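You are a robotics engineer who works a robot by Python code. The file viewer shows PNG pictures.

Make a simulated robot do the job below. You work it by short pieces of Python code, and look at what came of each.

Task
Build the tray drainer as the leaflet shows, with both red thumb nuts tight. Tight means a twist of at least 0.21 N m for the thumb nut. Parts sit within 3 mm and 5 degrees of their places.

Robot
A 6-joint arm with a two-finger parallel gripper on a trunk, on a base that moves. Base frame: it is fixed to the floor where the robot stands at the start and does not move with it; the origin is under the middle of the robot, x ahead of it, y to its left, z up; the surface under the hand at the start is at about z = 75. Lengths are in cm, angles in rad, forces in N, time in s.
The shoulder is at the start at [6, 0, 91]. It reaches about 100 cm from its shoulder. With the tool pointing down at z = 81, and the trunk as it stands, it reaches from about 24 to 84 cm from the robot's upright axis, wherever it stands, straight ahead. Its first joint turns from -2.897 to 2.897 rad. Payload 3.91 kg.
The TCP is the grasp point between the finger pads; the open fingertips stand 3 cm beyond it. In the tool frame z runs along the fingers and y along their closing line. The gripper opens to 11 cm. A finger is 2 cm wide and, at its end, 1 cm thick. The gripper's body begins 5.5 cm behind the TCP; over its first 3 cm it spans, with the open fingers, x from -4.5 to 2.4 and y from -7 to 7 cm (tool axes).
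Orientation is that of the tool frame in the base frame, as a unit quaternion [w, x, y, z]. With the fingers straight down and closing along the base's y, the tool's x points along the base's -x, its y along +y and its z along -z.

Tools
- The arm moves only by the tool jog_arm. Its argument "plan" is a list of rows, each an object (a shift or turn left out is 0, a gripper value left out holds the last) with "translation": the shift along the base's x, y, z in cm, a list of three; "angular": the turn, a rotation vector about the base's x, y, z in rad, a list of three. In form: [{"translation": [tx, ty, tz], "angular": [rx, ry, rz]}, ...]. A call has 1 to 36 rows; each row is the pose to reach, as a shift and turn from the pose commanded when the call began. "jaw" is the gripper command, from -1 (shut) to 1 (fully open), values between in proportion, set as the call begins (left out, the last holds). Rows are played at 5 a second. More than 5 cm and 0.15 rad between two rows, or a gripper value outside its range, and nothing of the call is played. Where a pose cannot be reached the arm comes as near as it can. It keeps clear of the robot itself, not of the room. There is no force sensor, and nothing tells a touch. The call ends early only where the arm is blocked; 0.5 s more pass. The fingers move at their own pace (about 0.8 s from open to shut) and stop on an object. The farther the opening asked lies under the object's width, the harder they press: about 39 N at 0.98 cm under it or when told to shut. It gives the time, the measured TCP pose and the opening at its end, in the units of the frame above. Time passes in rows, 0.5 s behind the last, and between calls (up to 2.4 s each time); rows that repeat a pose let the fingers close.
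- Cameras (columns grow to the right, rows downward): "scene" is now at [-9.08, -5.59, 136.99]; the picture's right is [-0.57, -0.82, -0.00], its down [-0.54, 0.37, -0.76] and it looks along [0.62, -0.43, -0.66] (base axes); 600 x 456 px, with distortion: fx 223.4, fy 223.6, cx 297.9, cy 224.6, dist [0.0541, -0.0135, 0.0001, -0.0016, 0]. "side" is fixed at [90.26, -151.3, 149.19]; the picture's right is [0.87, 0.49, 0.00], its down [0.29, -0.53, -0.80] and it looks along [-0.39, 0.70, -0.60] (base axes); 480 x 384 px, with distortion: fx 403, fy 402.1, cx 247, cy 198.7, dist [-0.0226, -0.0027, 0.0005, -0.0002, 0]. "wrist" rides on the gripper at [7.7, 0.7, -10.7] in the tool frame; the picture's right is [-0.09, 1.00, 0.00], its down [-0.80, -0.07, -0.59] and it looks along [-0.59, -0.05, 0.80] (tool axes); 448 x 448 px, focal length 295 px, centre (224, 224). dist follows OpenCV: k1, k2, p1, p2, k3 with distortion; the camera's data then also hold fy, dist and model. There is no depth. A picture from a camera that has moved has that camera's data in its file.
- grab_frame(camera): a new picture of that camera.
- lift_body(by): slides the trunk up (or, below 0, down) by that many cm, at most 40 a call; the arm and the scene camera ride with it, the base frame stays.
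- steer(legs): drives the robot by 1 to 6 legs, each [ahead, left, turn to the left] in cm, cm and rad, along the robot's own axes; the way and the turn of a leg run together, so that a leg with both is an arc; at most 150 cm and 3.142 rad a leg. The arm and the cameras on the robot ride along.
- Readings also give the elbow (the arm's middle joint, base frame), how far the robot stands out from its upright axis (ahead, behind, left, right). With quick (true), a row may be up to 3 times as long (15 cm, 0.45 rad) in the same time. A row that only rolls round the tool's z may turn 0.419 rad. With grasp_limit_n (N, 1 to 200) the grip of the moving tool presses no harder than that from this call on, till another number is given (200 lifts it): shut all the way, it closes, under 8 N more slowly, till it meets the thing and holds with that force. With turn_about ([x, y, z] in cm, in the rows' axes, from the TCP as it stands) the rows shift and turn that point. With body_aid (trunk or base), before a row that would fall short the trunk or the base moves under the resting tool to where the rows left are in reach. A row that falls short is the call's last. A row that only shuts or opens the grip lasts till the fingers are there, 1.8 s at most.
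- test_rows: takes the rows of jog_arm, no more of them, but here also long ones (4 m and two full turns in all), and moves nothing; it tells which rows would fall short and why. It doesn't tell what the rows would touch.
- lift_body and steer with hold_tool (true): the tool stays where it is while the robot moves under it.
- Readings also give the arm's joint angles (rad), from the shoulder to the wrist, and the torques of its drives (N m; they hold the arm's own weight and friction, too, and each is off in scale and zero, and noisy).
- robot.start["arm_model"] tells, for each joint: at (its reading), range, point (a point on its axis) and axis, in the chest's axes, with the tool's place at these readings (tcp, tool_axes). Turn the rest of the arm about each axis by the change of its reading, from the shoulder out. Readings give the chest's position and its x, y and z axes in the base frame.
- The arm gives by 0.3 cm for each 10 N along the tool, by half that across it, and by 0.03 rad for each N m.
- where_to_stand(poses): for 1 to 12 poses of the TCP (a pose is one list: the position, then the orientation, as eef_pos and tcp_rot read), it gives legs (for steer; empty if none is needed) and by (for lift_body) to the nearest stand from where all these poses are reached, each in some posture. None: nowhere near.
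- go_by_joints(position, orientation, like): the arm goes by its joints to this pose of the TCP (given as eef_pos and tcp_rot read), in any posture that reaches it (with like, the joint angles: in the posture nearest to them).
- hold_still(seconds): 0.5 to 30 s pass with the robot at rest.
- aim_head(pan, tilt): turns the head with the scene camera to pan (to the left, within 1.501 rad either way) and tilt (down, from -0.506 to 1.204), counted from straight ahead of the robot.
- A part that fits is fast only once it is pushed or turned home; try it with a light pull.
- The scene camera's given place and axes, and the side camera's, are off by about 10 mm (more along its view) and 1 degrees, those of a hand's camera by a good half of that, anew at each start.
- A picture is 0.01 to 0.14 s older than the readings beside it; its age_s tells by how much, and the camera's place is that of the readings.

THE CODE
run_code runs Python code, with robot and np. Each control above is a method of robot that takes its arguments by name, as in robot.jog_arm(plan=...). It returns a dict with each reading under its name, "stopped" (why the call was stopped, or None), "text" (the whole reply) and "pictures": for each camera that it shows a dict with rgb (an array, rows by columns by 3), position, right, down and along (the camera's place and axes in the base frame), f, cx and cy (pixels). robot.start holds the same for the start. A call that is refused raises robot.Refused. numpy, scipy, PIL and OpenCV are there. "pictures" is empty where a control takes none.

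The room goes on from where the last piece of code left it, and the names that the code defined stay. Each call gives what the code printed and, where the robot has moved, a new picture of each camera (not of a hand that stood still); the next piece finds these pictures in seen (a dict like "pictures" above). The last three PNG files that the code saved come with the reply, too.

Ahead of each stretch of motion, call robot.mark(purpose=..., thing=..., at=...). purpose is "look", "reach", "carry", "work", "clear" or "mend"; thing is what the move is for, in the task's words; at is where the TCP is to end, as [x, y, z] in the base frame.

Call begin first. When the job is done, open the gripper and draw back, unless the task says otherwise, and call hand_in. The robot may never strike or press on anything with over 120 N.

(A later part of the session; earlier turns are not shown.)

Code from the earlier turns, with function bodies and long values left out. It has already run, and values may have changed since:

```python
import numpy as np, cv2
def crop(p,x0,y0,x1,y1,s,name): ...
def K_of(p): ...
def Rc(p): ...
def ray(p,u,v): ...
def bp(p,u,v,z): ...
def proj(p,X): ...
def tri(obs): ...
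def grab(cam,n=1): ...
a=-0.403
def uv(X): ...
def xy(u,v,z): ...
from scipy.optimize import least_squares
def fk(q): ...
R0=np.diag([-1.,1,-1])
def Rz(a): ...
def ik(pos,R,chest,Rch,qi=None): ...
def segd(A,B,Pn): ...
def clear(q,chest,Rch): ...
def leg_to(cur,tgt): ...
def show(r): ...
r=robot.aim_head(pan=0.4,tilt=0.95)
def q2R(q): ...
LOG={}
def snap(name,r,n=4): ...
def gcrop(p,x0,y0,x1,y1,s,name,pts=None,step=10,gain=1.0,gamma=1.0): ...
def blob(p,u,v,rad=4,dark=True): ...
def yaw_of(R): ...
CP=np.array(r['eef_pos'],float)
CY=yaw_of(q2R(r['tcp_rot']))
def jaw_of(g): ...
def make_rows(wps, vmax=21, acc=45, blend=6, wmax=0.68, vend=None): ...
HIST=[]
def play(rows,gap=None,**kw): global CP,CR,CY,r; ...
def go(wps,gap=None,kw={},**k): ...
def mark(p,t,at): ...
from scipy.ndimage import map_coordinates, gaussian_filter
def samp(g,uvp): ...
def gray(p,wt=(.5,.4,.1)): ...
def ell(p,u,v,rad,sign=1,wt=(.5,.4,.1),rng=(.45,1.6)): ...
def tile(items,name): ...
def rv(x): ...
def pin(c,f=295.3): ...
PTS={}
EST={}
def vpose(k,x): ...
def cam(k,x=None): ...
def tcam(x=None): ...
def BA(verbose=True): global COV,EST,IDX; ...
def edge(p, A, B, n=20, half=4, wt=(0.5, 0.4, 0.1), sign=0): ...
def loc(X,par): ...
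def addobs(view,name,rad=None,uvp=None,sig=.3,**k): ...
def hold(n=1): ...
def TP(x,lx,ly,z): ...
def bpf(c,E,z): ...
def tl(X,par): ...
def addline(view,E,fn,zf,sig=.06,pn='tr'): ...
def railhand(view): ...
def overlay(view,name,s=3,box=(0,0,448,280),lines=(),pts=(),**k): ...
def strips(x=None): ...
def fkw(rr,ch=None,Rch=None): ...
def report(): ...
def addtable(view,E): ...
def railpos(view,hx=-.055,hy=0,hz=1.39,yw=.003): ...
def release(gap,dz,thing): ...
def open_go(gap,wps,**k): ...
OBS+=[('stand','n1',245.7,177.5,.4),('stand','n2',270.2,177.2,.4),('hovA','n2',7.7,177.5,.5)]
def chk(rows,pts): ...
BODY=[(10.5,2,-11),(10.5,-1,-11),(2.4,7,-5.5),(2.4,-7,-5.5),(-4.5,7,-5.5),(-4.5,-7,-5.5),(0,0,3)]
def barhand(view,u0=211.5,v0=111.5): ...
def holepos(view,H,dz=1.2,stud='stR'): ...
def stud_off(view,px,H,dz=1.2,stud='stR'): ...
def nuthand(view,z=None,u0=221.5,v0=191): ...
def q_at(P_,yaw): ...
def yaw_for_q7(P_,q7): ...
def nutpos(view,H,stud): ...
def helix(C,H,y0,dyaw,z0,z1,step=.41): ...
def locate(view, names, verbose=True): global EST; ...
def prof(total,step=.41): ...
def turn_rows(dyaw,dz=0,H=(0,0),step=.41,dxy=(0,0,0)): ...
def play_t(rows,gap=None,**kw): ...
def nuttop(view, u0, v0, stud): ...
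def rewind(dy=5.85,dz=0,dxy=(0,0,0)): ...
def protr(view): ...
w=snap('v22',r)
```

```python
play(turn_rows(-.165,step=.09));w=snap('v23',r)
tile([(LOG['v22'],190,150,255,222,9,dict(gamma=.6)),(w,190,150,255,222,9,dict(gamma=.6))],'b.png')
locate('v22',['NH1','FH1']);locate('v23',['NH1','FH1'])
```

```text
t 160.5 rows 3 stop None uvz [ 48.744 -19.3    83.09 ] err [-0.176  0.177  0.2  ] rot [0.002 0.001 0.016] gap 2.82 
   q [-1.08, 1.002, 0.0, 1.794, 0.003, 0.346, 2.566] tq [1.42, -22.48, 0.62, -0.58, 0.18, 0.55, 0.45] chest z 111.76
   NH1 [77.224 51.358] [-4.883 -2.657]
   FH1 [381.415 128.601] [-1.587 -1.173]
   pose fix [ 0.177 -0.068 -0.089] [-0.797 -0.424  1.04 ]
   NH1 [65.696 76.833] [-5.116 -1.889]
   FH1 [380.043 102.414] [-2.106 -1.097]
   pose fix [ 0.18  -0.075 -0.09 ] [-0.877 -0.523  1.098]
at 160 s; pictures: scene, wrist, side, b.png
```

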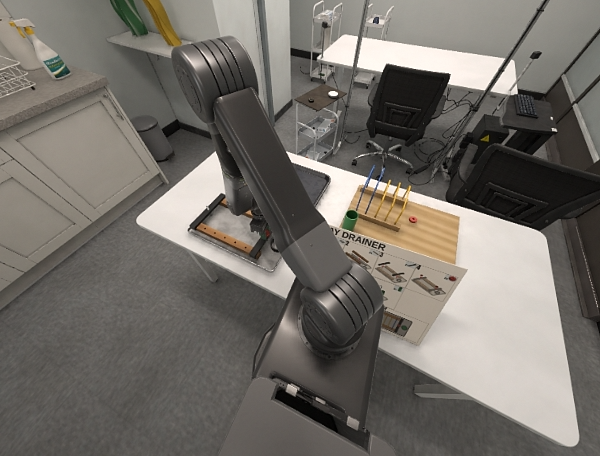

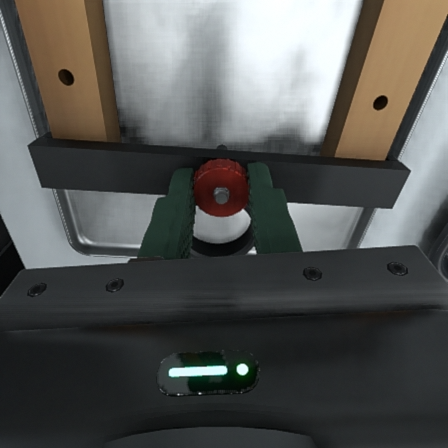

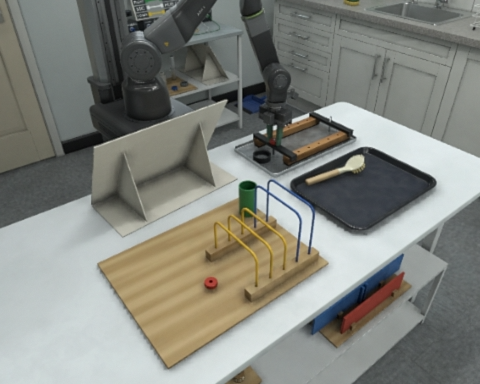

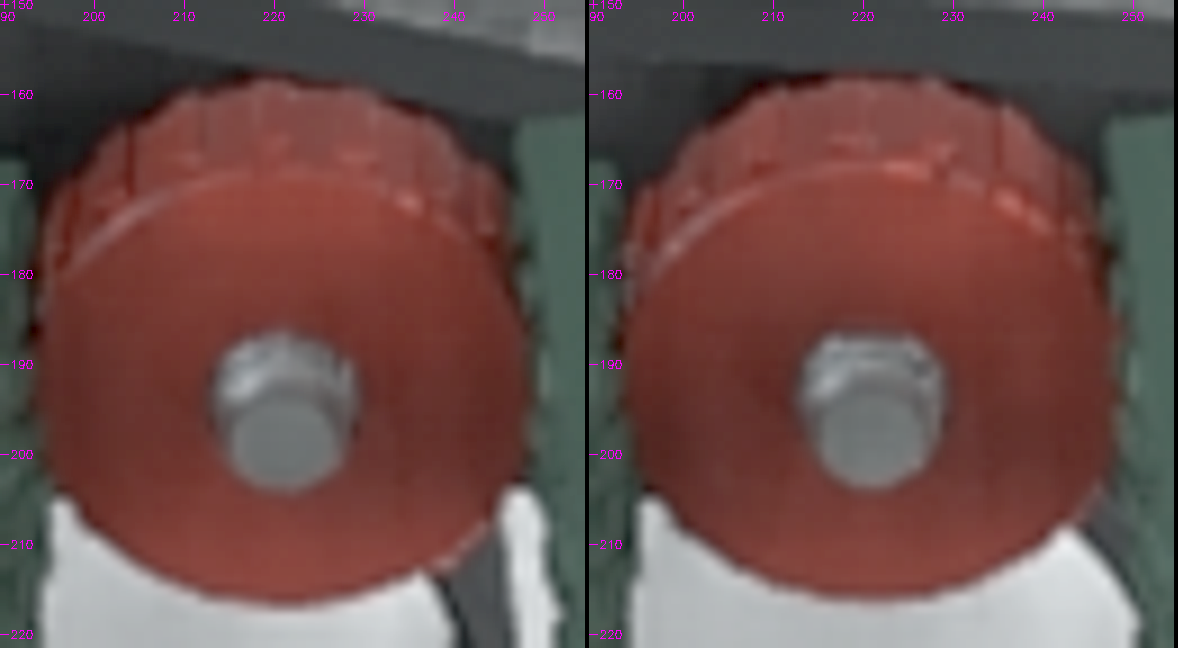

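```python
def outl(view,z,e):
    p=LOG[view];I=p['rgb'].astype(float);red=gaussian_filter((I[...,0]-I[...,1])/(I[...,0]+10),.5);E=[];e=np.array(e,float)
    for th in np.radians(np.arange(-5,186,4)):
        d=np.array([np.cos(th),np.sin(th)]);rs=np.arange(17,34,.1);pr=samp(red,e+rs[:,None]*d);E.append(e+d*rs[np.gradient(gaussian_filter(pr,5)).argmin()])
    B=bpf(tcam(),E,z);return least_squares(lambda c:np.linalg.norm(B[:,:2]-c[:2],axis=1)-c[2],[0,0,1.5],loss='soft_l1',f_scale=.02).x
print('v5',outl('v5',1.58,(220,192.5)),'v4',outl('v4',2.78,(220,181)),'gn1',outl('gn1',1.85,(221.7,190.4)))
gn=xy(EST['n2'][0]-.03,EST['n2'][1]-.1,79.1);y2=a+np.pi/2
print('yaw now',CY-a)
mark('clear','red thumb nut',CP+[0,0,10])
play(hold(1),gap=4.6)
mark('reach','red thumb nut',gn)
rows=make_rows([(CP+[0,0,3],CY),(CP+[0,0,14],CY+.45),(xy(70,-38,101),a+.15),(gn+xy(0,-1.5,20),y2-.1),(gn+xy(0,-.4,5),y2),(gn,y2,8)],blend=[1,8,12,8,2]);print(len(rows),chk(rows,BODY))
assert chk(rows,BODY)>6
play(rows)
w=snap('gn2',r);gcrop(w,150,120,300,270,6,'a.png',gamma=.7,pts=proj(tcam(),[[0,0,1.85]]))
```

```text
v5 [ 0.197 -0.066  1.554] v4 [ 0.218 -0.079  1.548] gn1 [0.138 0.049 1.514]
yaw now -1.4324304859516195
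t 161.0 rows 1 stop None uvz [ 48.929 -19.427  83.05 ] err [0.009 0.049 0.16 ] rot [0.    0.003 0.001] gap 4.61 
   q [-1.079, 1.0, 0.0, 1.796, 0.003, 0.346, 2.581] tq [0.89, -22.03, 0.61, -1.52, -0.39, 0.45, 0.08] chest z 111.77
31 7.3
t 168.3 rows 31 stop None uvz [ 86.388 -71.542  79.16 ] err [-0.133  0.131  0.06 ] rot [ 0.001  0.003 -0.001] gap 4.61 
   q [0.246, 1.29, 0.0, 1.056, -0.002, 0.798, -1.74] tq [0.85, -29.19, 0.58, -5.23, -0.73, 0.45, 0.1] chest z 111.81
at 168 s; pictures: scene, wrist, side, a.png
```

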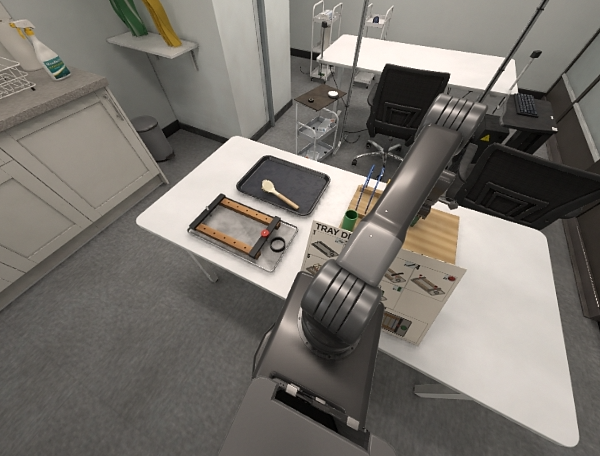

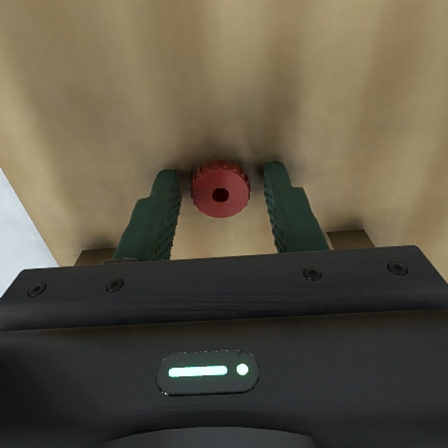

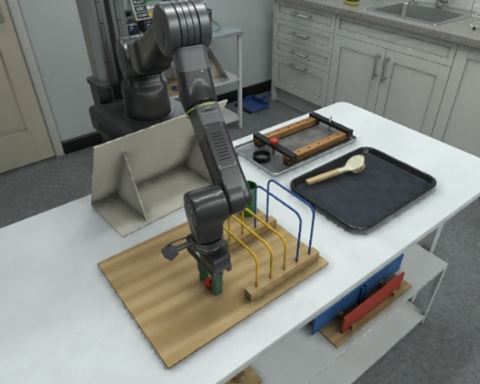

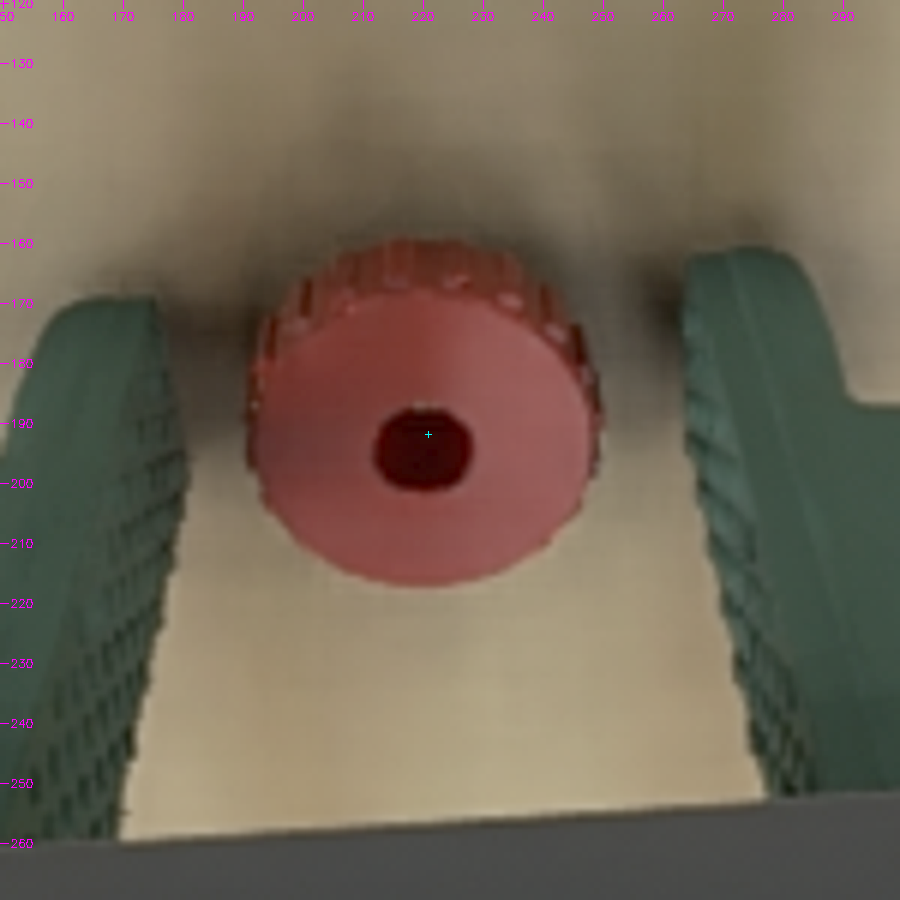

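```python
mark('carry','red thumb nut',TP(EST,14.5,0,83.5))
play(hold(1),gap=0,grasp_limit_n=18);w=snap('cn2',r);Hn=nuthand('cn2',1.8,221,194.5)
SL=PTS['stL'](EST);yS=yaw_for_q7(np.r_[SL[:2],85],-2.92);print(yS-a)
tg=np.r_[SL[:2],85.8]-Rz(yS)@R0@np.r_[Hn[:2],0]+xy(0,-.1,0)
rows=make_rows([(CP+xy(0,-.2,4),CY,12),(CP+xy(0,-1,21),CY+.15),(xy(70,-32,101),a+2.9),(tg+[0,0,9],yS-.05),(tg,yS,10)],blend=[1,8,14,6]);print(len(rows),chk(rows,BODY),[round(float(q_at(w_[:3],w_[3])[6]),2) for w_ in rows[::3]])
assert chk(rows,BODY)>6
play(rows);w=snap('x1',r);overlay('x1','a.png',pts=[PTS[s+'H%d'%i](EST) for i in range(7) for s in 'NF']+[PTS['smL'](EST)],gamma=.8)
gcrop(w,180,120,270,225,10,'b.png',gamma=.7);nuthand('x1',1.8,221,194.5)
```

```text
t 170.0 rows 1 stop None uvz [ 86.51  -71.598  79.23 ] err [-0.011  0.074  0.13 ] rot [-0.001  0.002 -0.001] gap 2.91 
   q [0.248, 1.288, 0.0, 1.058, -0.002, 0.796, -1.742] tq [1.22, -29.07, 0.58, -5.21, -0.81, 0.41, 0.12] chest z 111.81
cn2 [221.089 194.205] [8.359 7.508] [-0.107 -0.002  1.8  ] rim radius 1.4794146103465922
4.2471960431928535
32 14.2 [-1.75, -1.82, -1.97, -2.11, -2.21, -2.29, -2.38, -2.51, -2.68, -2.87, -2.92]
t 177.5 rows 32 stop None uvz [49.067  9.776 86.08 ] err [0.106 0.2   0.28 ] rot [-0.004  0.005 -0.   ] gap 2.91 
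   q [-1.251, 1.262, 0.0, 0.857, 0.0, 1.025, -2.92] tq [1.19, -31.29, 0.55, -6.48, -0.78, 0.33, 0.01] chest z 111.78
x1 [221.283 194.269] [8.538 7.12 ] [-0.112  0.008  1.8  ] rim radius 1.4750237939394786
at 178 s; pictures: scene, wrist, side, a.png, b.png
```

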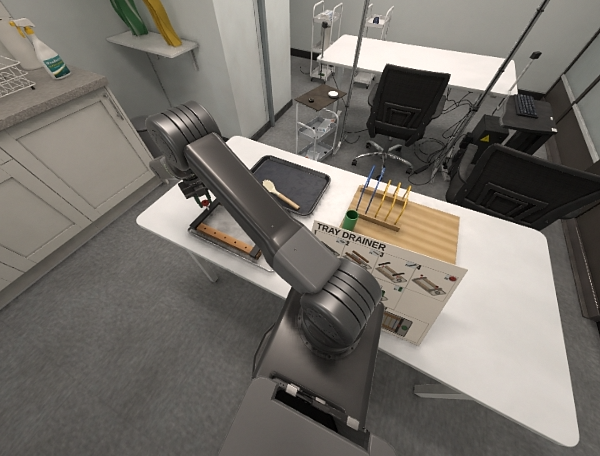

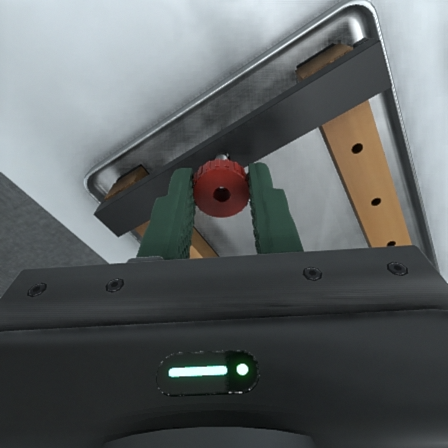

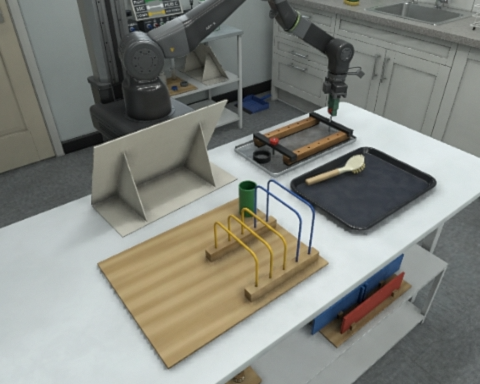

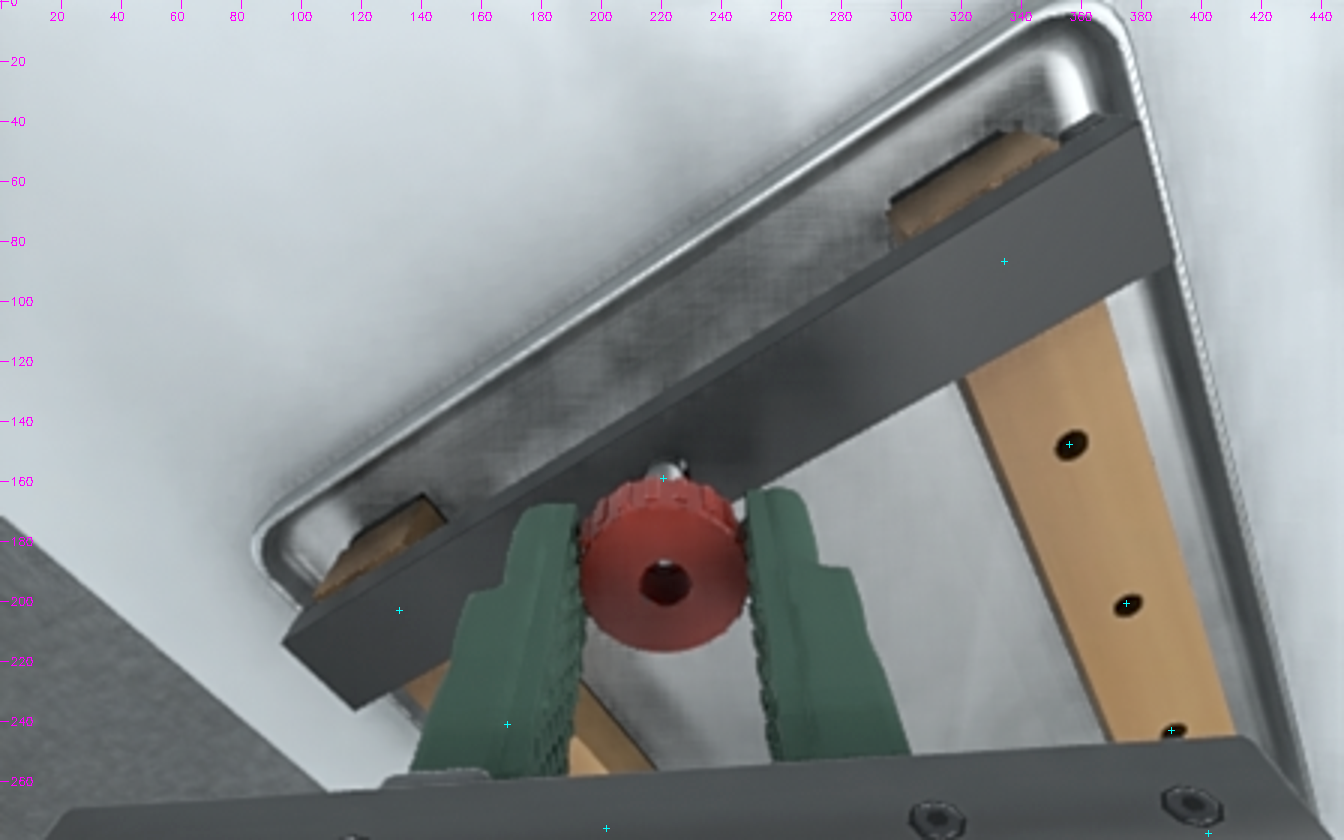

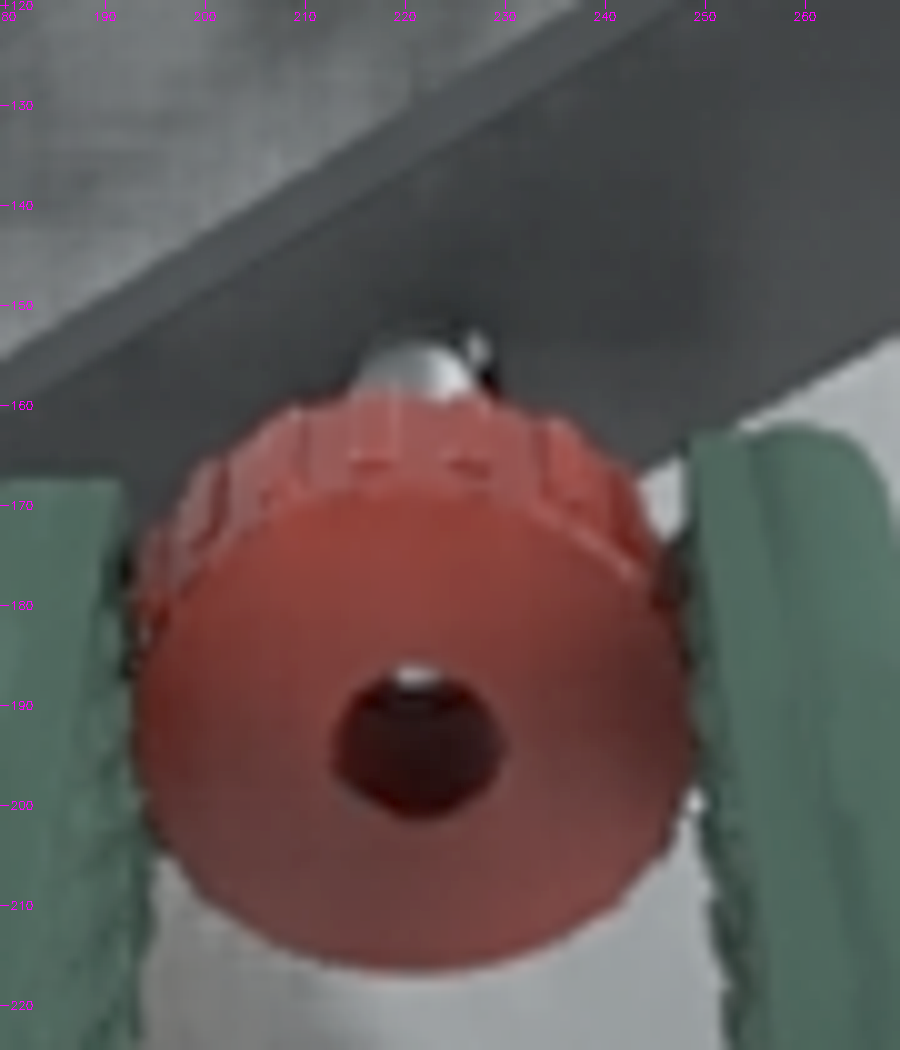

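```python
OBS.append(('x1','smL',221.0,159.8,.6))
locate('x1',['FH4','FH5']);Hn=np.array([-.11,0,1.8])
def nutpos(view,H,stud):
    t,R=vpose(view,EST);X=t+R@(np.array(H)+[0,0,1.58]);d=uv(X-PTS[stud](EST));print('nut bottom - stud top',d);return d
d=nutpos('x1',Hn,'stL')
t,R=vpose('x1',EST);S_=bpf(cam('x1'),[(221.0,159.8)],PTS['smL'](EST)[2])[0];print('stud foot seen - map',uv(S_-PTS['smL'](EST)))
p0=CP+xy(-d[0]-.02,-d[1]-.05,0)
go([(p0+[0,0,-.55],CY),(p0+[0,0,-1.55],CY,2.5)],vmax=4,blend=.2)
w=snap('x2',r);locate('x2',['FH4','FH5']);Hn2=nuthand('x2',1.8,221,194.5);nutpos('x2',Hn,'stL');gcrop(w,180,120,270,225,10,'b.png',gamma=.7)
```

```text
FH4 [375.612 201.442] [0.621 0.761]
   FH5 [356.833 148.028] [0.688 0.384]
   pose fix [-0.017  0.023 -0.044] [0.738 0.106 0.303]
nut bottom - stud top [0.079 0.102 0.994]
stud foot seen - map [-0.024 -0.011  0.   ]
t 178.7 rows 4 stop None uvz [48.999  9.552 84.34 ] err [0.138 0.128 0.09 ] rot [-0.003  0.003 -0.   ] gap 2.91 
   q [-1.253, 1.285, 0.0, 0.862, 0.0, 0.998, -2.918] tq [1.25, -31.09, 0.56, -5.79, -0.82, 0.57, 0.02] chest z 111.78
   FH4 [386.123 211.238] [ 1.032 -0.096]
   FH5 [367.258 155.026] [ 1.194 -0.357]
   pose fix [-0.058  0.001 -0.021] [ 0.318  0.311 -0.107]
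x2 [221.168 194.093] [8.281 7.33 ] [-0.101  0.003  1.8  ] rim radius 1.485341301512817
nut bottom - stud top [-0.025 -0.141 -0.723]
at 179 s; pictures: scene, wrist, side, b.png
```

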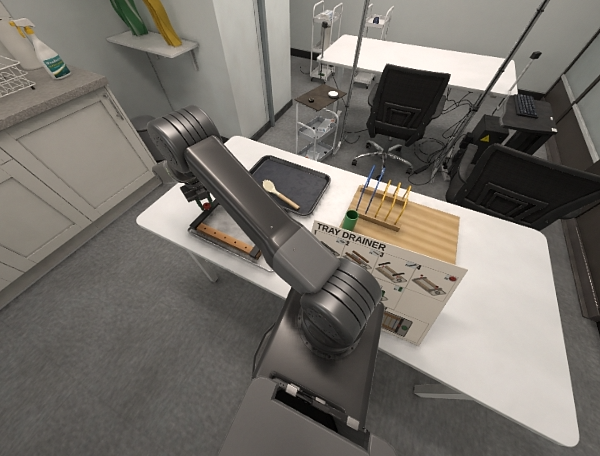

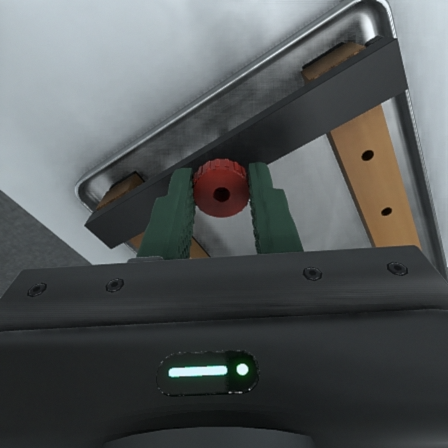

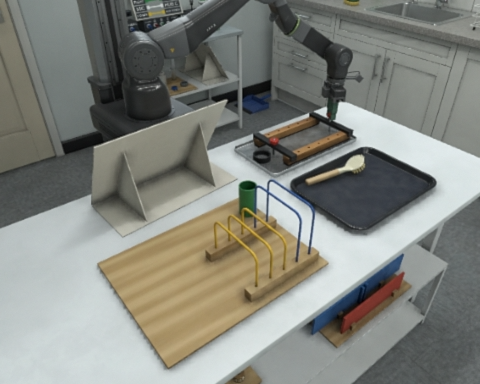

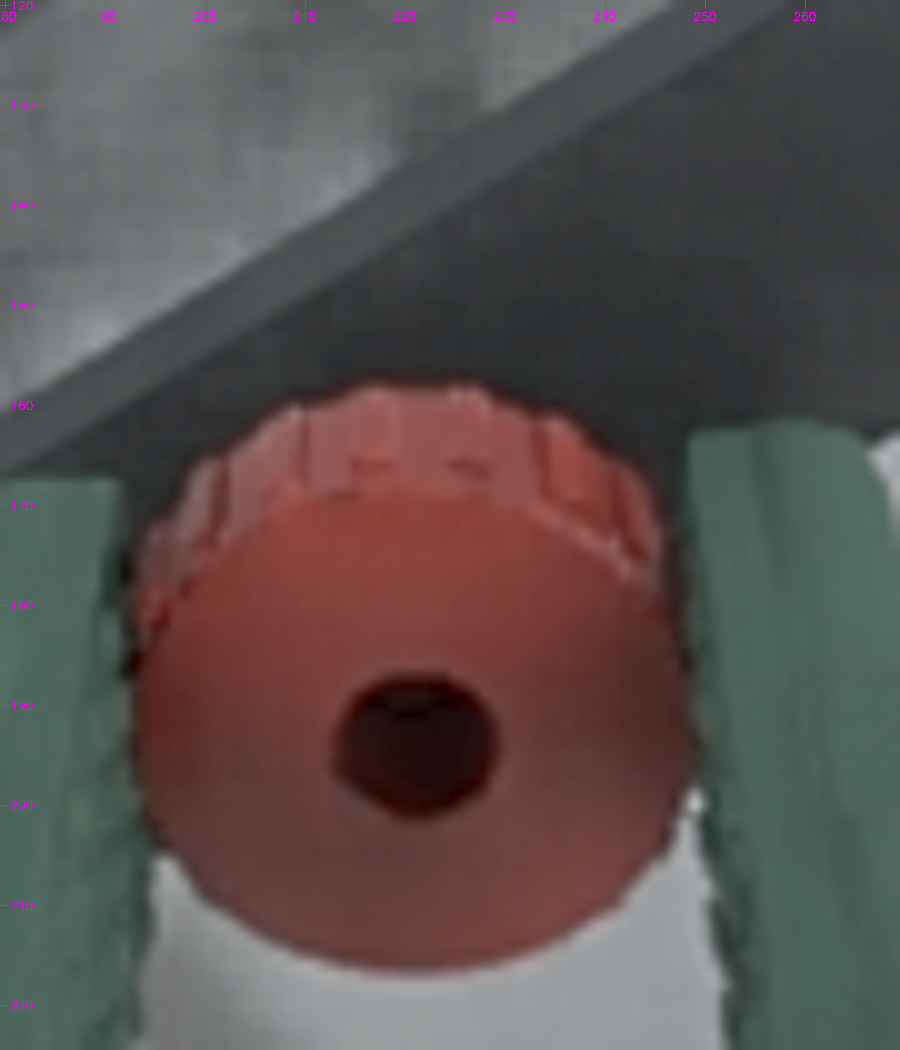

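```python
mark('work','red thumb nut',CP+[0,0,-1.4])
go([(CP+xy(0,.08,-.92),CY)],vmax=3)
w=snap('x3',r);locate('x3',['FH4','FH5']);nutpos('x3',Hn,'stL');protr('x3')
play_t(turn_rows(-5.85,-.12,Hn,step=.36),grasp_limit_n=14)
w=snap('x4',r);protr('x4')
tile([(LOG['x3'],190,150,255,222,9,dict(gamma=.6)),(w,190,150,255,222,9,dict(gamma=.6))],'b.png')
overlay('x4','a.png',pts=[PTS[s+'H%d'%i](EST) for i in range(7) for s in 'NF'],gamma=.8)
```

```text
t 179.6 rows 2 stop None uvz [48.841  9.669 83.53 ] err [-0.021  0.165  0.2  ] rot [-0.003  0.003 -0.002] gap 2.89 
   q [-1.253, 1.3, 0.0, 0.853, -0.002, 0.99, -2.916] tq [0.21, -29.44, 0.55, -5.96, -0.52, 0.59, 0.07] chest z 111.79
   FH4 [391.655 218.531] [-1.551  0.613]
   FH5 [372.822 161.382] [-1.678  0.423]
   pose fix [ 0.087 -0.016  0.004] [ 0.008 -0.425  0.648]
nut bottom - stud top [-0.036 -0.041 -1.507]
x3 nut [-0.074 -0.001] stud [-0.038 -0.002] protrusion -0.06 tq7 0.07
t 183.6 rows 18 stop None uvz [48.86   9.623 83.31 ] err [0.044 0.107 0.1  ] rot [-0.001 -0.003 -0.004] gap 2.83 
   q [-1.255, 1.299, 0.0, 0.86, -0.005, 0.977, 2.939] tq [-0.37, -30.01, 0.56, -4.62, 0.02, 1.08, 0.11] chest z 111.78
x4 nut [-0.149 -0.024] stud [-0.155 -0.01 ] protrusion 0.011 tq7 0.11
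at 184 s; pictures: scene, wrist, side, b.png, a.png
```

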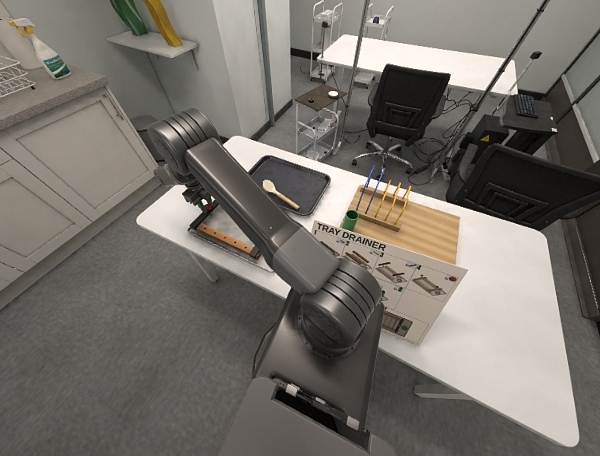

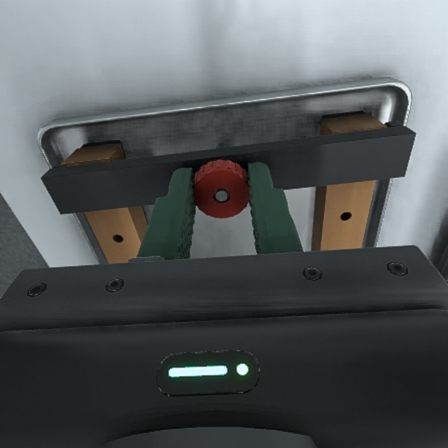

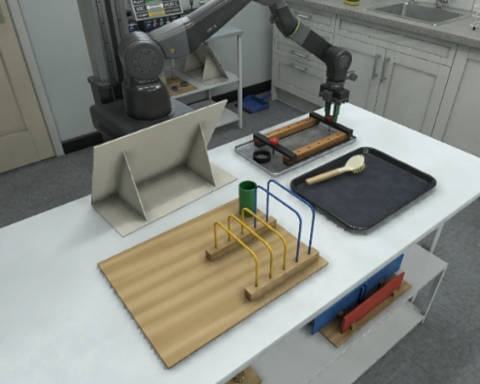

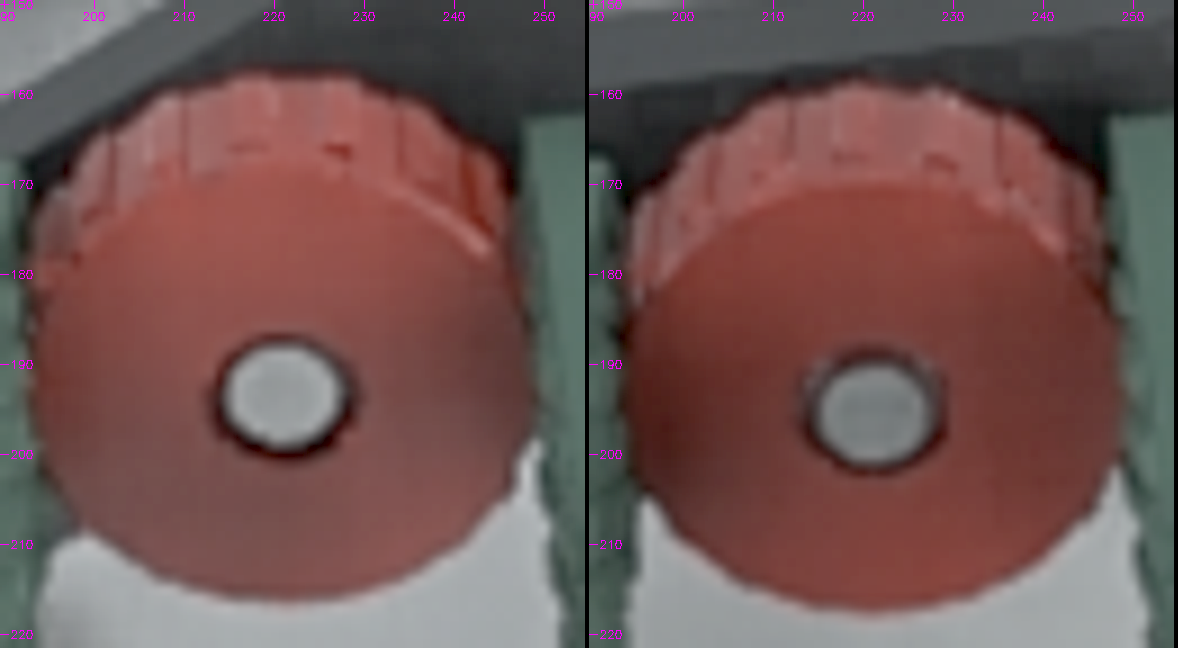

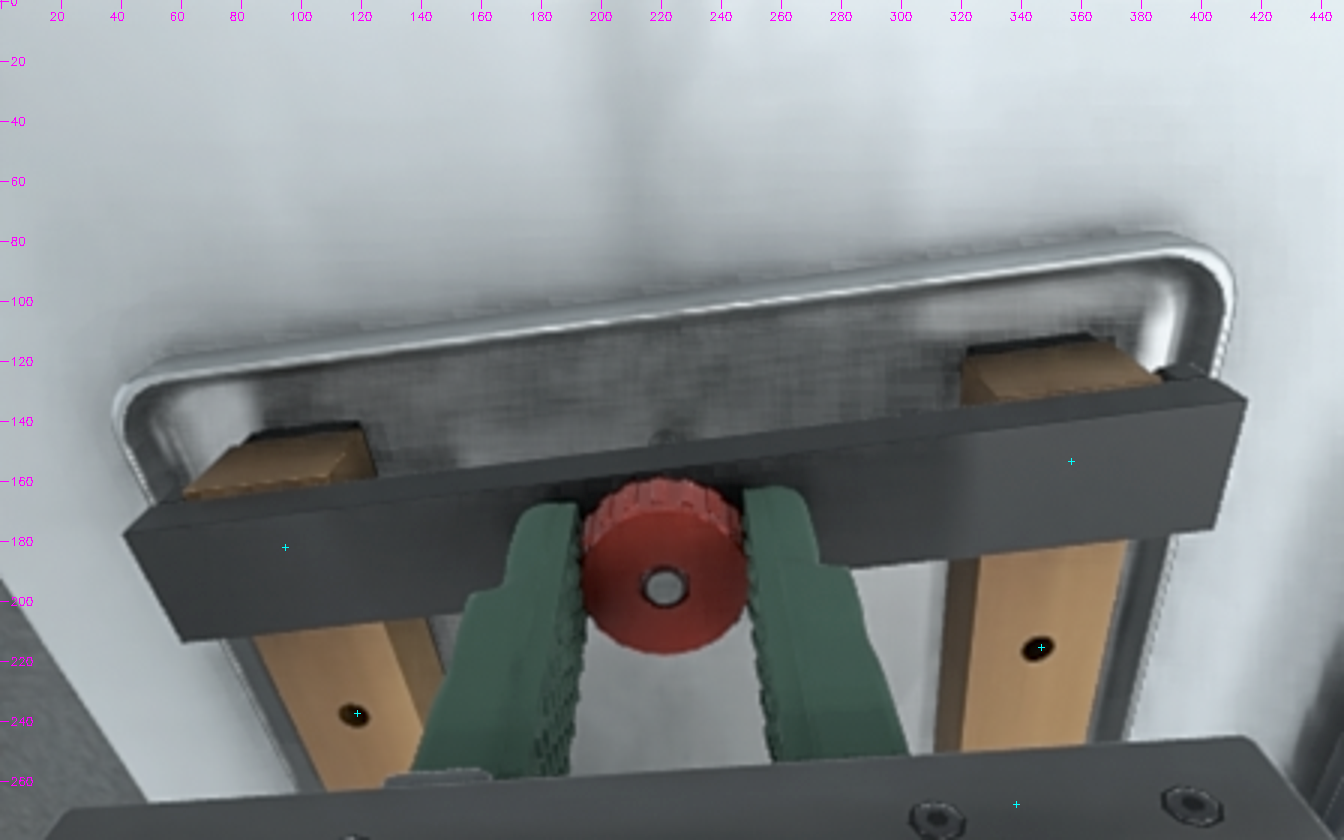

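```python
Cc=xy(48.86,9.48,CP[2])
for i in range(3):
    rewind(dz=-.02,dxy=np.r_[(Cc-CP)[:2],0]);w=snap('xo%d'%i,r);protr('xo%d'%i)
    play_t(np.vstack([hold(1),turn_rows(-5.85,-.1,step=.41)]),gap=0,grasp_limit_n=12);w=snap('xe%d'%i,r);protr('xe%d'%i)
    if r['joint torques'][6]>.19 or r['stopped']: break
gcrop(w,190,150,255,222,9,'b.png',gamma=.6)
```

```text
t 187.7 rows 17 stop None uvz [48.659  9.635 83.27 ] err [-0.201  0.155  0.08 ] rot [-0.003  0.001  0.002] gap 4.04 
   q [-1.255, 1.3, 0.0, 0.859, 0.002, 0.983, -2.922] tq [1.43, -31.22, 0.55, -6.17, -0.74, 0.31, 0.07] chest z 111.78
xo0 nut [-0.023  0.13 ] stud [-0.037  0.133] protrusion 0.023 tq7 0.07
t 192.7 rows 17 stop None uvz [48.894  9.442 83.16 ] err [ 0.034 -0.038  0.07 ] rot [-0.001 -0.003 -0.004] gap 2.86 
   q [-1.255, 1.3, 0.0, 0.862, -0.005, 0.974, 2.937] tq [-1.08, -30.43, 0.63, -5.81, -0.21, 0.82, 0.05] chest z 111.78
xe0 nut [-0.102 -0.031] stud [-0.159 -0.017] protrusion 0.097 tq7 0.05
t 196.9 rows 17 stop None uvz [48.859  9.601 83.3  ] err [-0.001  0.121  0.23 ] rot [-0.003  0.001 -0.002] gap 3.95 
   q [-1.255, 1.304, 0.0, 0.852, 0.0, 0.986, -2.916] tq [0.73, -30.43, 0.58, -6.39, -0.73, 0.42, 0.12] chest z 111.78
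xo1 nut [-0.117  0.089] stud [-0.193  0.086] protrusion 0.129 tq7 0.12
t 201.8 rows 17 stop None uvz [48.964  9.558 82.99 ] err [0.104 0.078 0.02 ] rot [ 0.001  0.003 -0.009] gap 2.88 
   q [-1.253, 1.306, 0.0, 0.853, 0.002, 0.983, 2.936] tq [1.36, -28.43, 0.57, -5.04, -0.52, 0.9, 0.06] chest z 111.79
xe1 nut [-0.127 -0.03 ] stud [-0.28  -0.021] protrusion 0.257 tq7 0.06
t 206.0 rows 17 stop None uvz [48.793  9.627 83.13 ] err [-0.067  0.147  0.18 ] rot [-0.004 -0.001 -0.002] gap 3.95 
   q [-1.255, 1.306, 0.0, 0.853, -0.002, 0.984, -2.915] tq [1.3, -30.58, 0.59, -6.45, -0.73, 0.42, 0.1] chest z 111.78
xo2 nut [-0.081  0.084] stud [-0.235  0.076] protrusion 0.26 tq7 0.1
t 210.9 rows 17 stop None uvz [48.864  9.538 82.96 ] err [0.004 0.058 0.11 ] rot [ 0.001 -0.002 -0.007] gap 2.84 
   q [-1.253, 1.304, 0.0, 0.862, 0.002, 0.97, 2.936] tq [1.25, -31.03, 0.62, -5.58, -0.74, 0.63, 0.08] chest z 111.78
xe2 nut [-0.062 -0.033] stud [-0.286 -0.031] protrusion 0.377 tq7 0.08
at 211 s; pictures: scene, wrist, side, b.png
```

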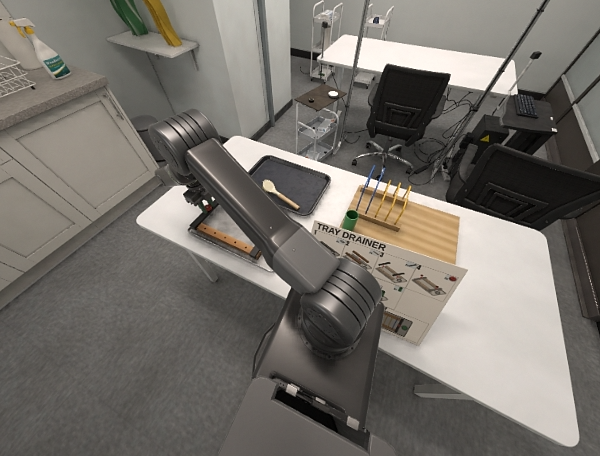

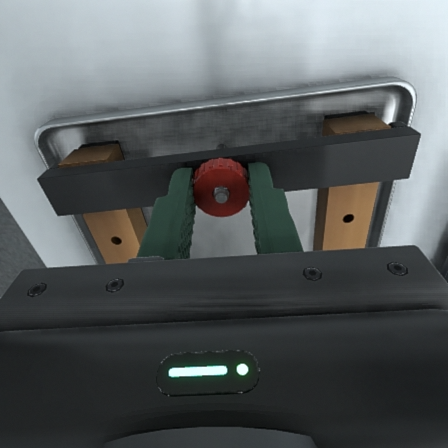

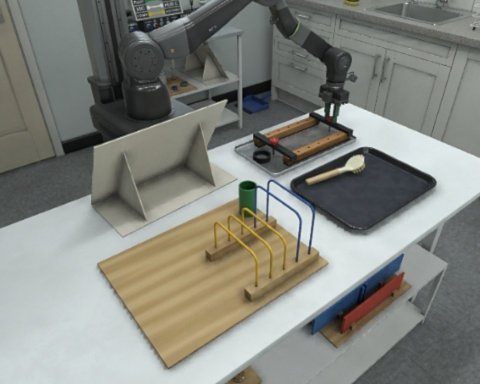

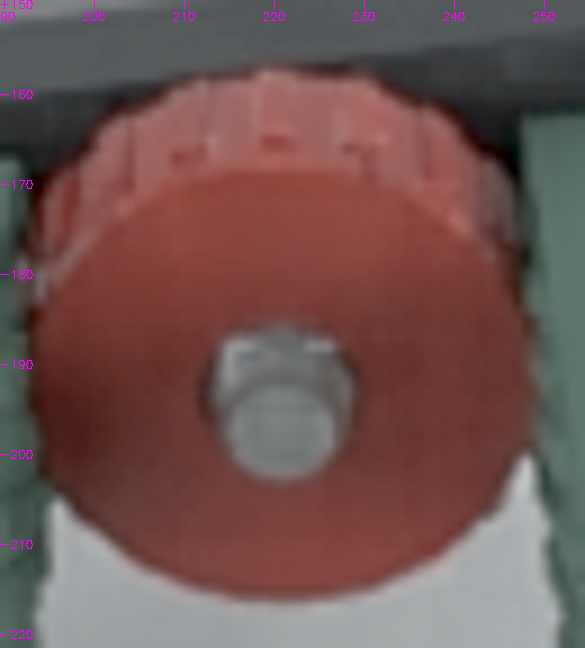

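```python
rewind(dz=.05);w=snap('x5',r)
play_t(np.vstack([hold(1),turn_rows(-4.3,-.07,step=.38)]),gap=0,grasp_limit_n=13);w=snap('x6',r);protr('x5');protr('x6')
tile([(LOG['x5'],190,150,255,222,9,dict(gamma=.6)),(w,190,150,255,222,9,dict(gamma=.6))],'b.png')
```

```text
t 215.1 rows 17 stop None uvz [48.855  9.534 83.13 ] err [-0.005  0.054  0.23 ] rot [-0.003  0.003 -0.002] gap 3.95 
   q [-1.253, 1.307, 0.0, 0.853, 0.0, 0.986, -2.916] tq [0.39, -30.61, 0.49, -6.58, -0.72, 0.46, 0.09] chest z 111.78
t 219.4 rows 14 stop None uvz [48.816  9.626 82.94 ] err [-0.044  0.146  0.11 ] rot [0.002 0.001 0.002] gap 2.92 
   q [-1.253, 1.307, 0.0, 0.855, 0.002, 0.979, 1.377] tq [1.06, -31.32, 0.56, -5.94, -0.74, 0.43, 0.19] chest z 111.78
x5 nut [0.003 0.021] stud [-0.233 -0.   ] protrusion 0.396 tq7 0.09
x6 nut [-0.261  0.004] stud [-0.475 -0.041] protrusion 0.359 tq7 0.19
at 219 s; pictures: scene, wrist, side, b.png
```

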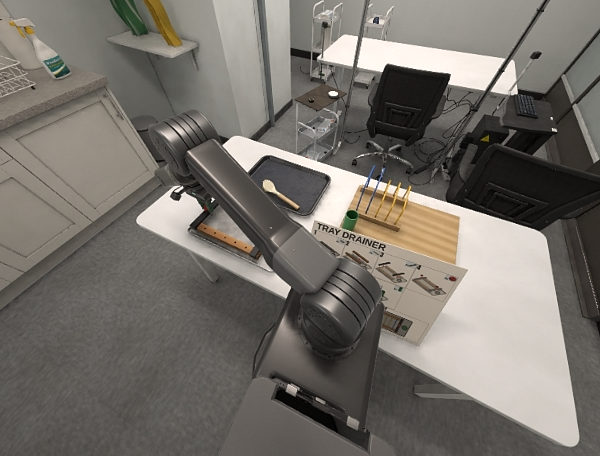

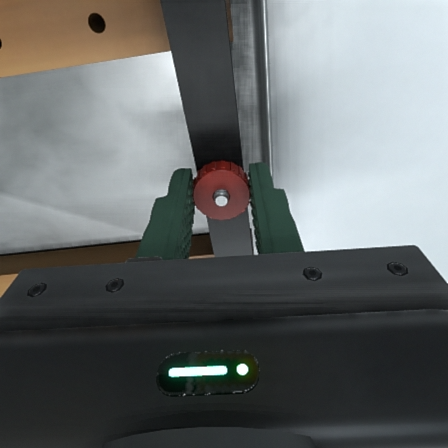

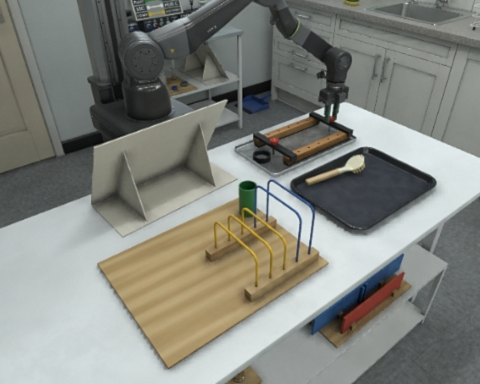

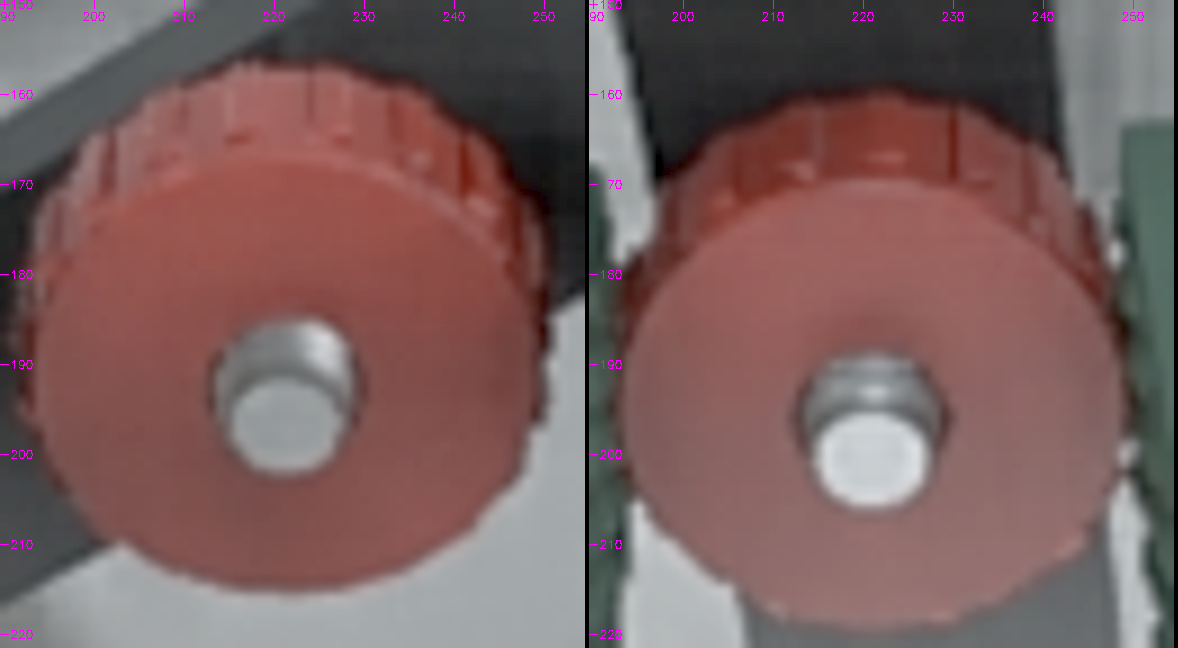

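```python
play(np.vstack([hold(1),turn_rows(-.42,step=.12)]),gap=0,grasp_limit_n=200);w=snap('x7',r);ims=['x6','x7']
for i in range(3):
    if r['joint torques'][6]>=.42: break
    play(turn_rows(-.165,step=.09));w=snap('x%d'%(8+i),r);ims.append('x%d'%(8+i))
tile([(LOG[k],190,150,255,222,5,dict(gamma=.6)) for k in ims],'b.png')
overlay(ims[-1],'a.png',pts=[PTS[s+'H%d'%i](EST) for i in range(7) for s in 'NF'],gamma=.8)
```

```text
t 220.8 rows 6 stop None uvz [48.866  9.636 82.94 ] err [0.006 0.156 0.11 ] rot [0.004 0.003 0.011] gap 2.83 
   q [-1.253, 1.306, 0.0, 0.857, 0.005, 0.974, 1.784] tq [1.52, -30.81, 0.65, -5.23, -0.62, 0.78, 0.5] chest z 111.78
at 221 s; pictures: scene, wrist, side, b.png, a.png
```

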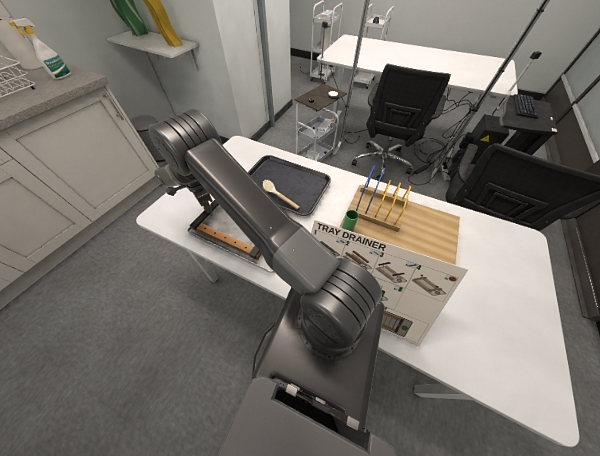

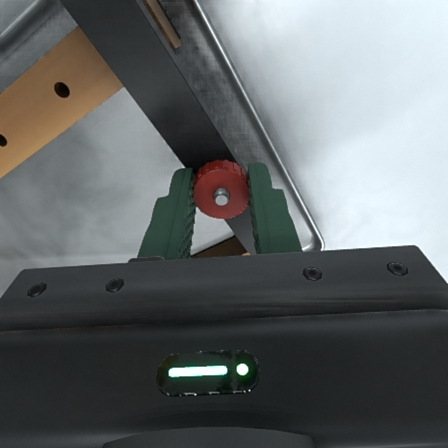

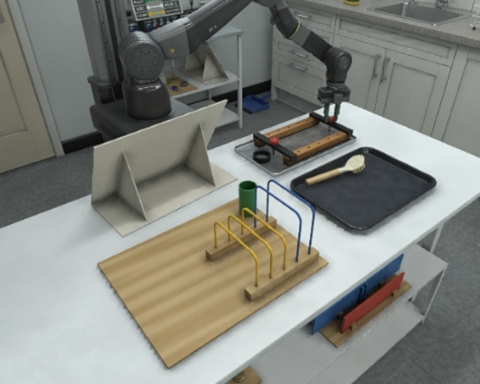

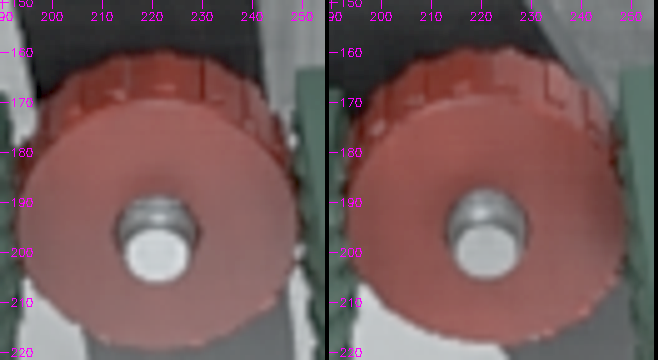

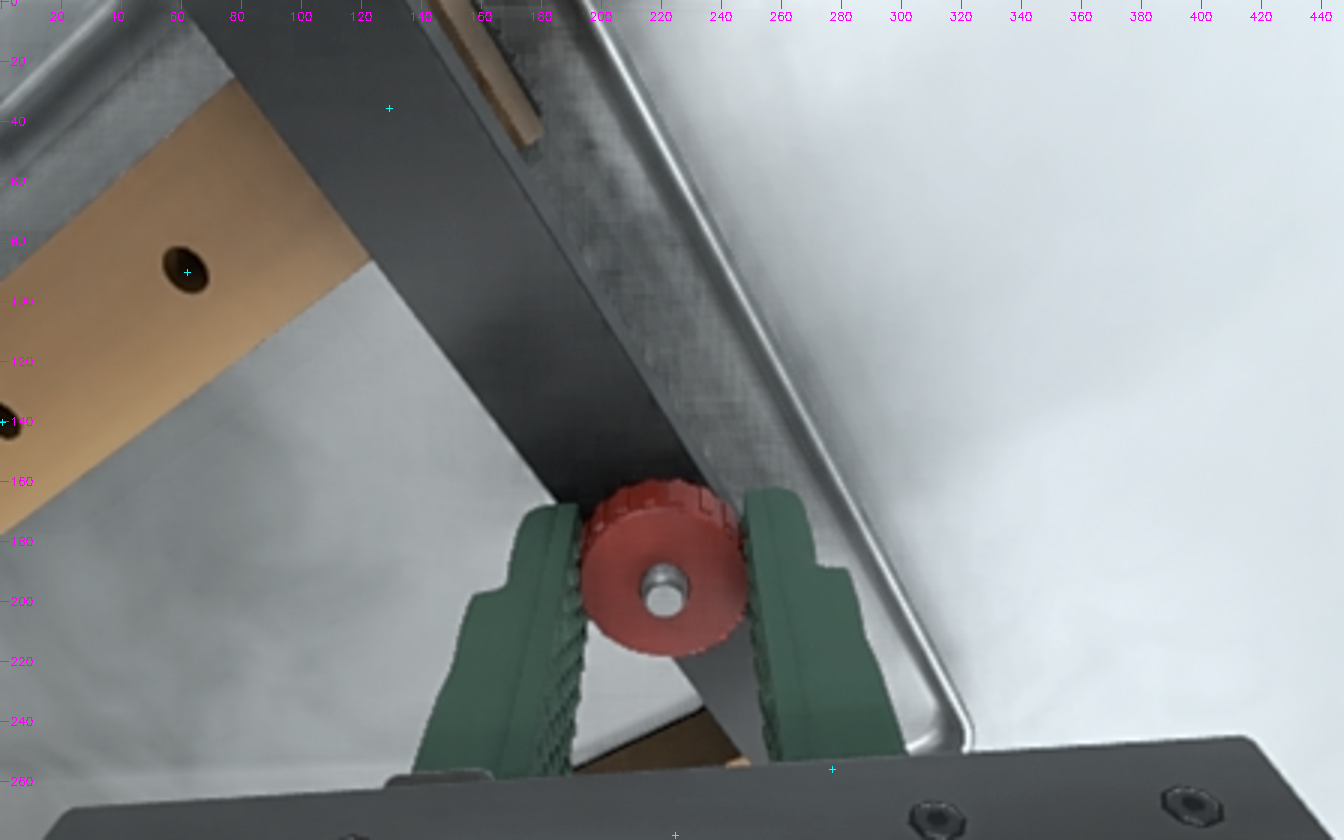

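```python
cs=cam('stand');c=cam('hovA')
X,e=tri([(cs,305.3,148.3),(c,115,235)]);print(uv(X),e);zh=X[2]
print([uv(bp(cs,u,v,zh))[:2] for u,v in [(305.3,148.3),(325,148),(344,147.8),(364,147.5),(383.7,147.2),(295.3,209.5),(311.7,209)]])
# side camera pose from known points
s=grab('side',4);gcrop(s,195,170,335,310,8,'a.png');gcrop(cs,280,135,430,240,8,'b.png')
```

```text
[ 78.955 -64.893  78.887] [np.float64(0.02742732247803506), np.float64(0.027427322477981637)]
[array([ 78.928, -64.885]), array([ 78.899, -60.657]), array([ 78.891, -56.578]), array([ 78.862, -52.291]), array([ 78.833, -48.071]), array([ 94.782, -64.849]), array([ 94.674, -60.817])]
at 221 s; pictures: a.png, b.png
```

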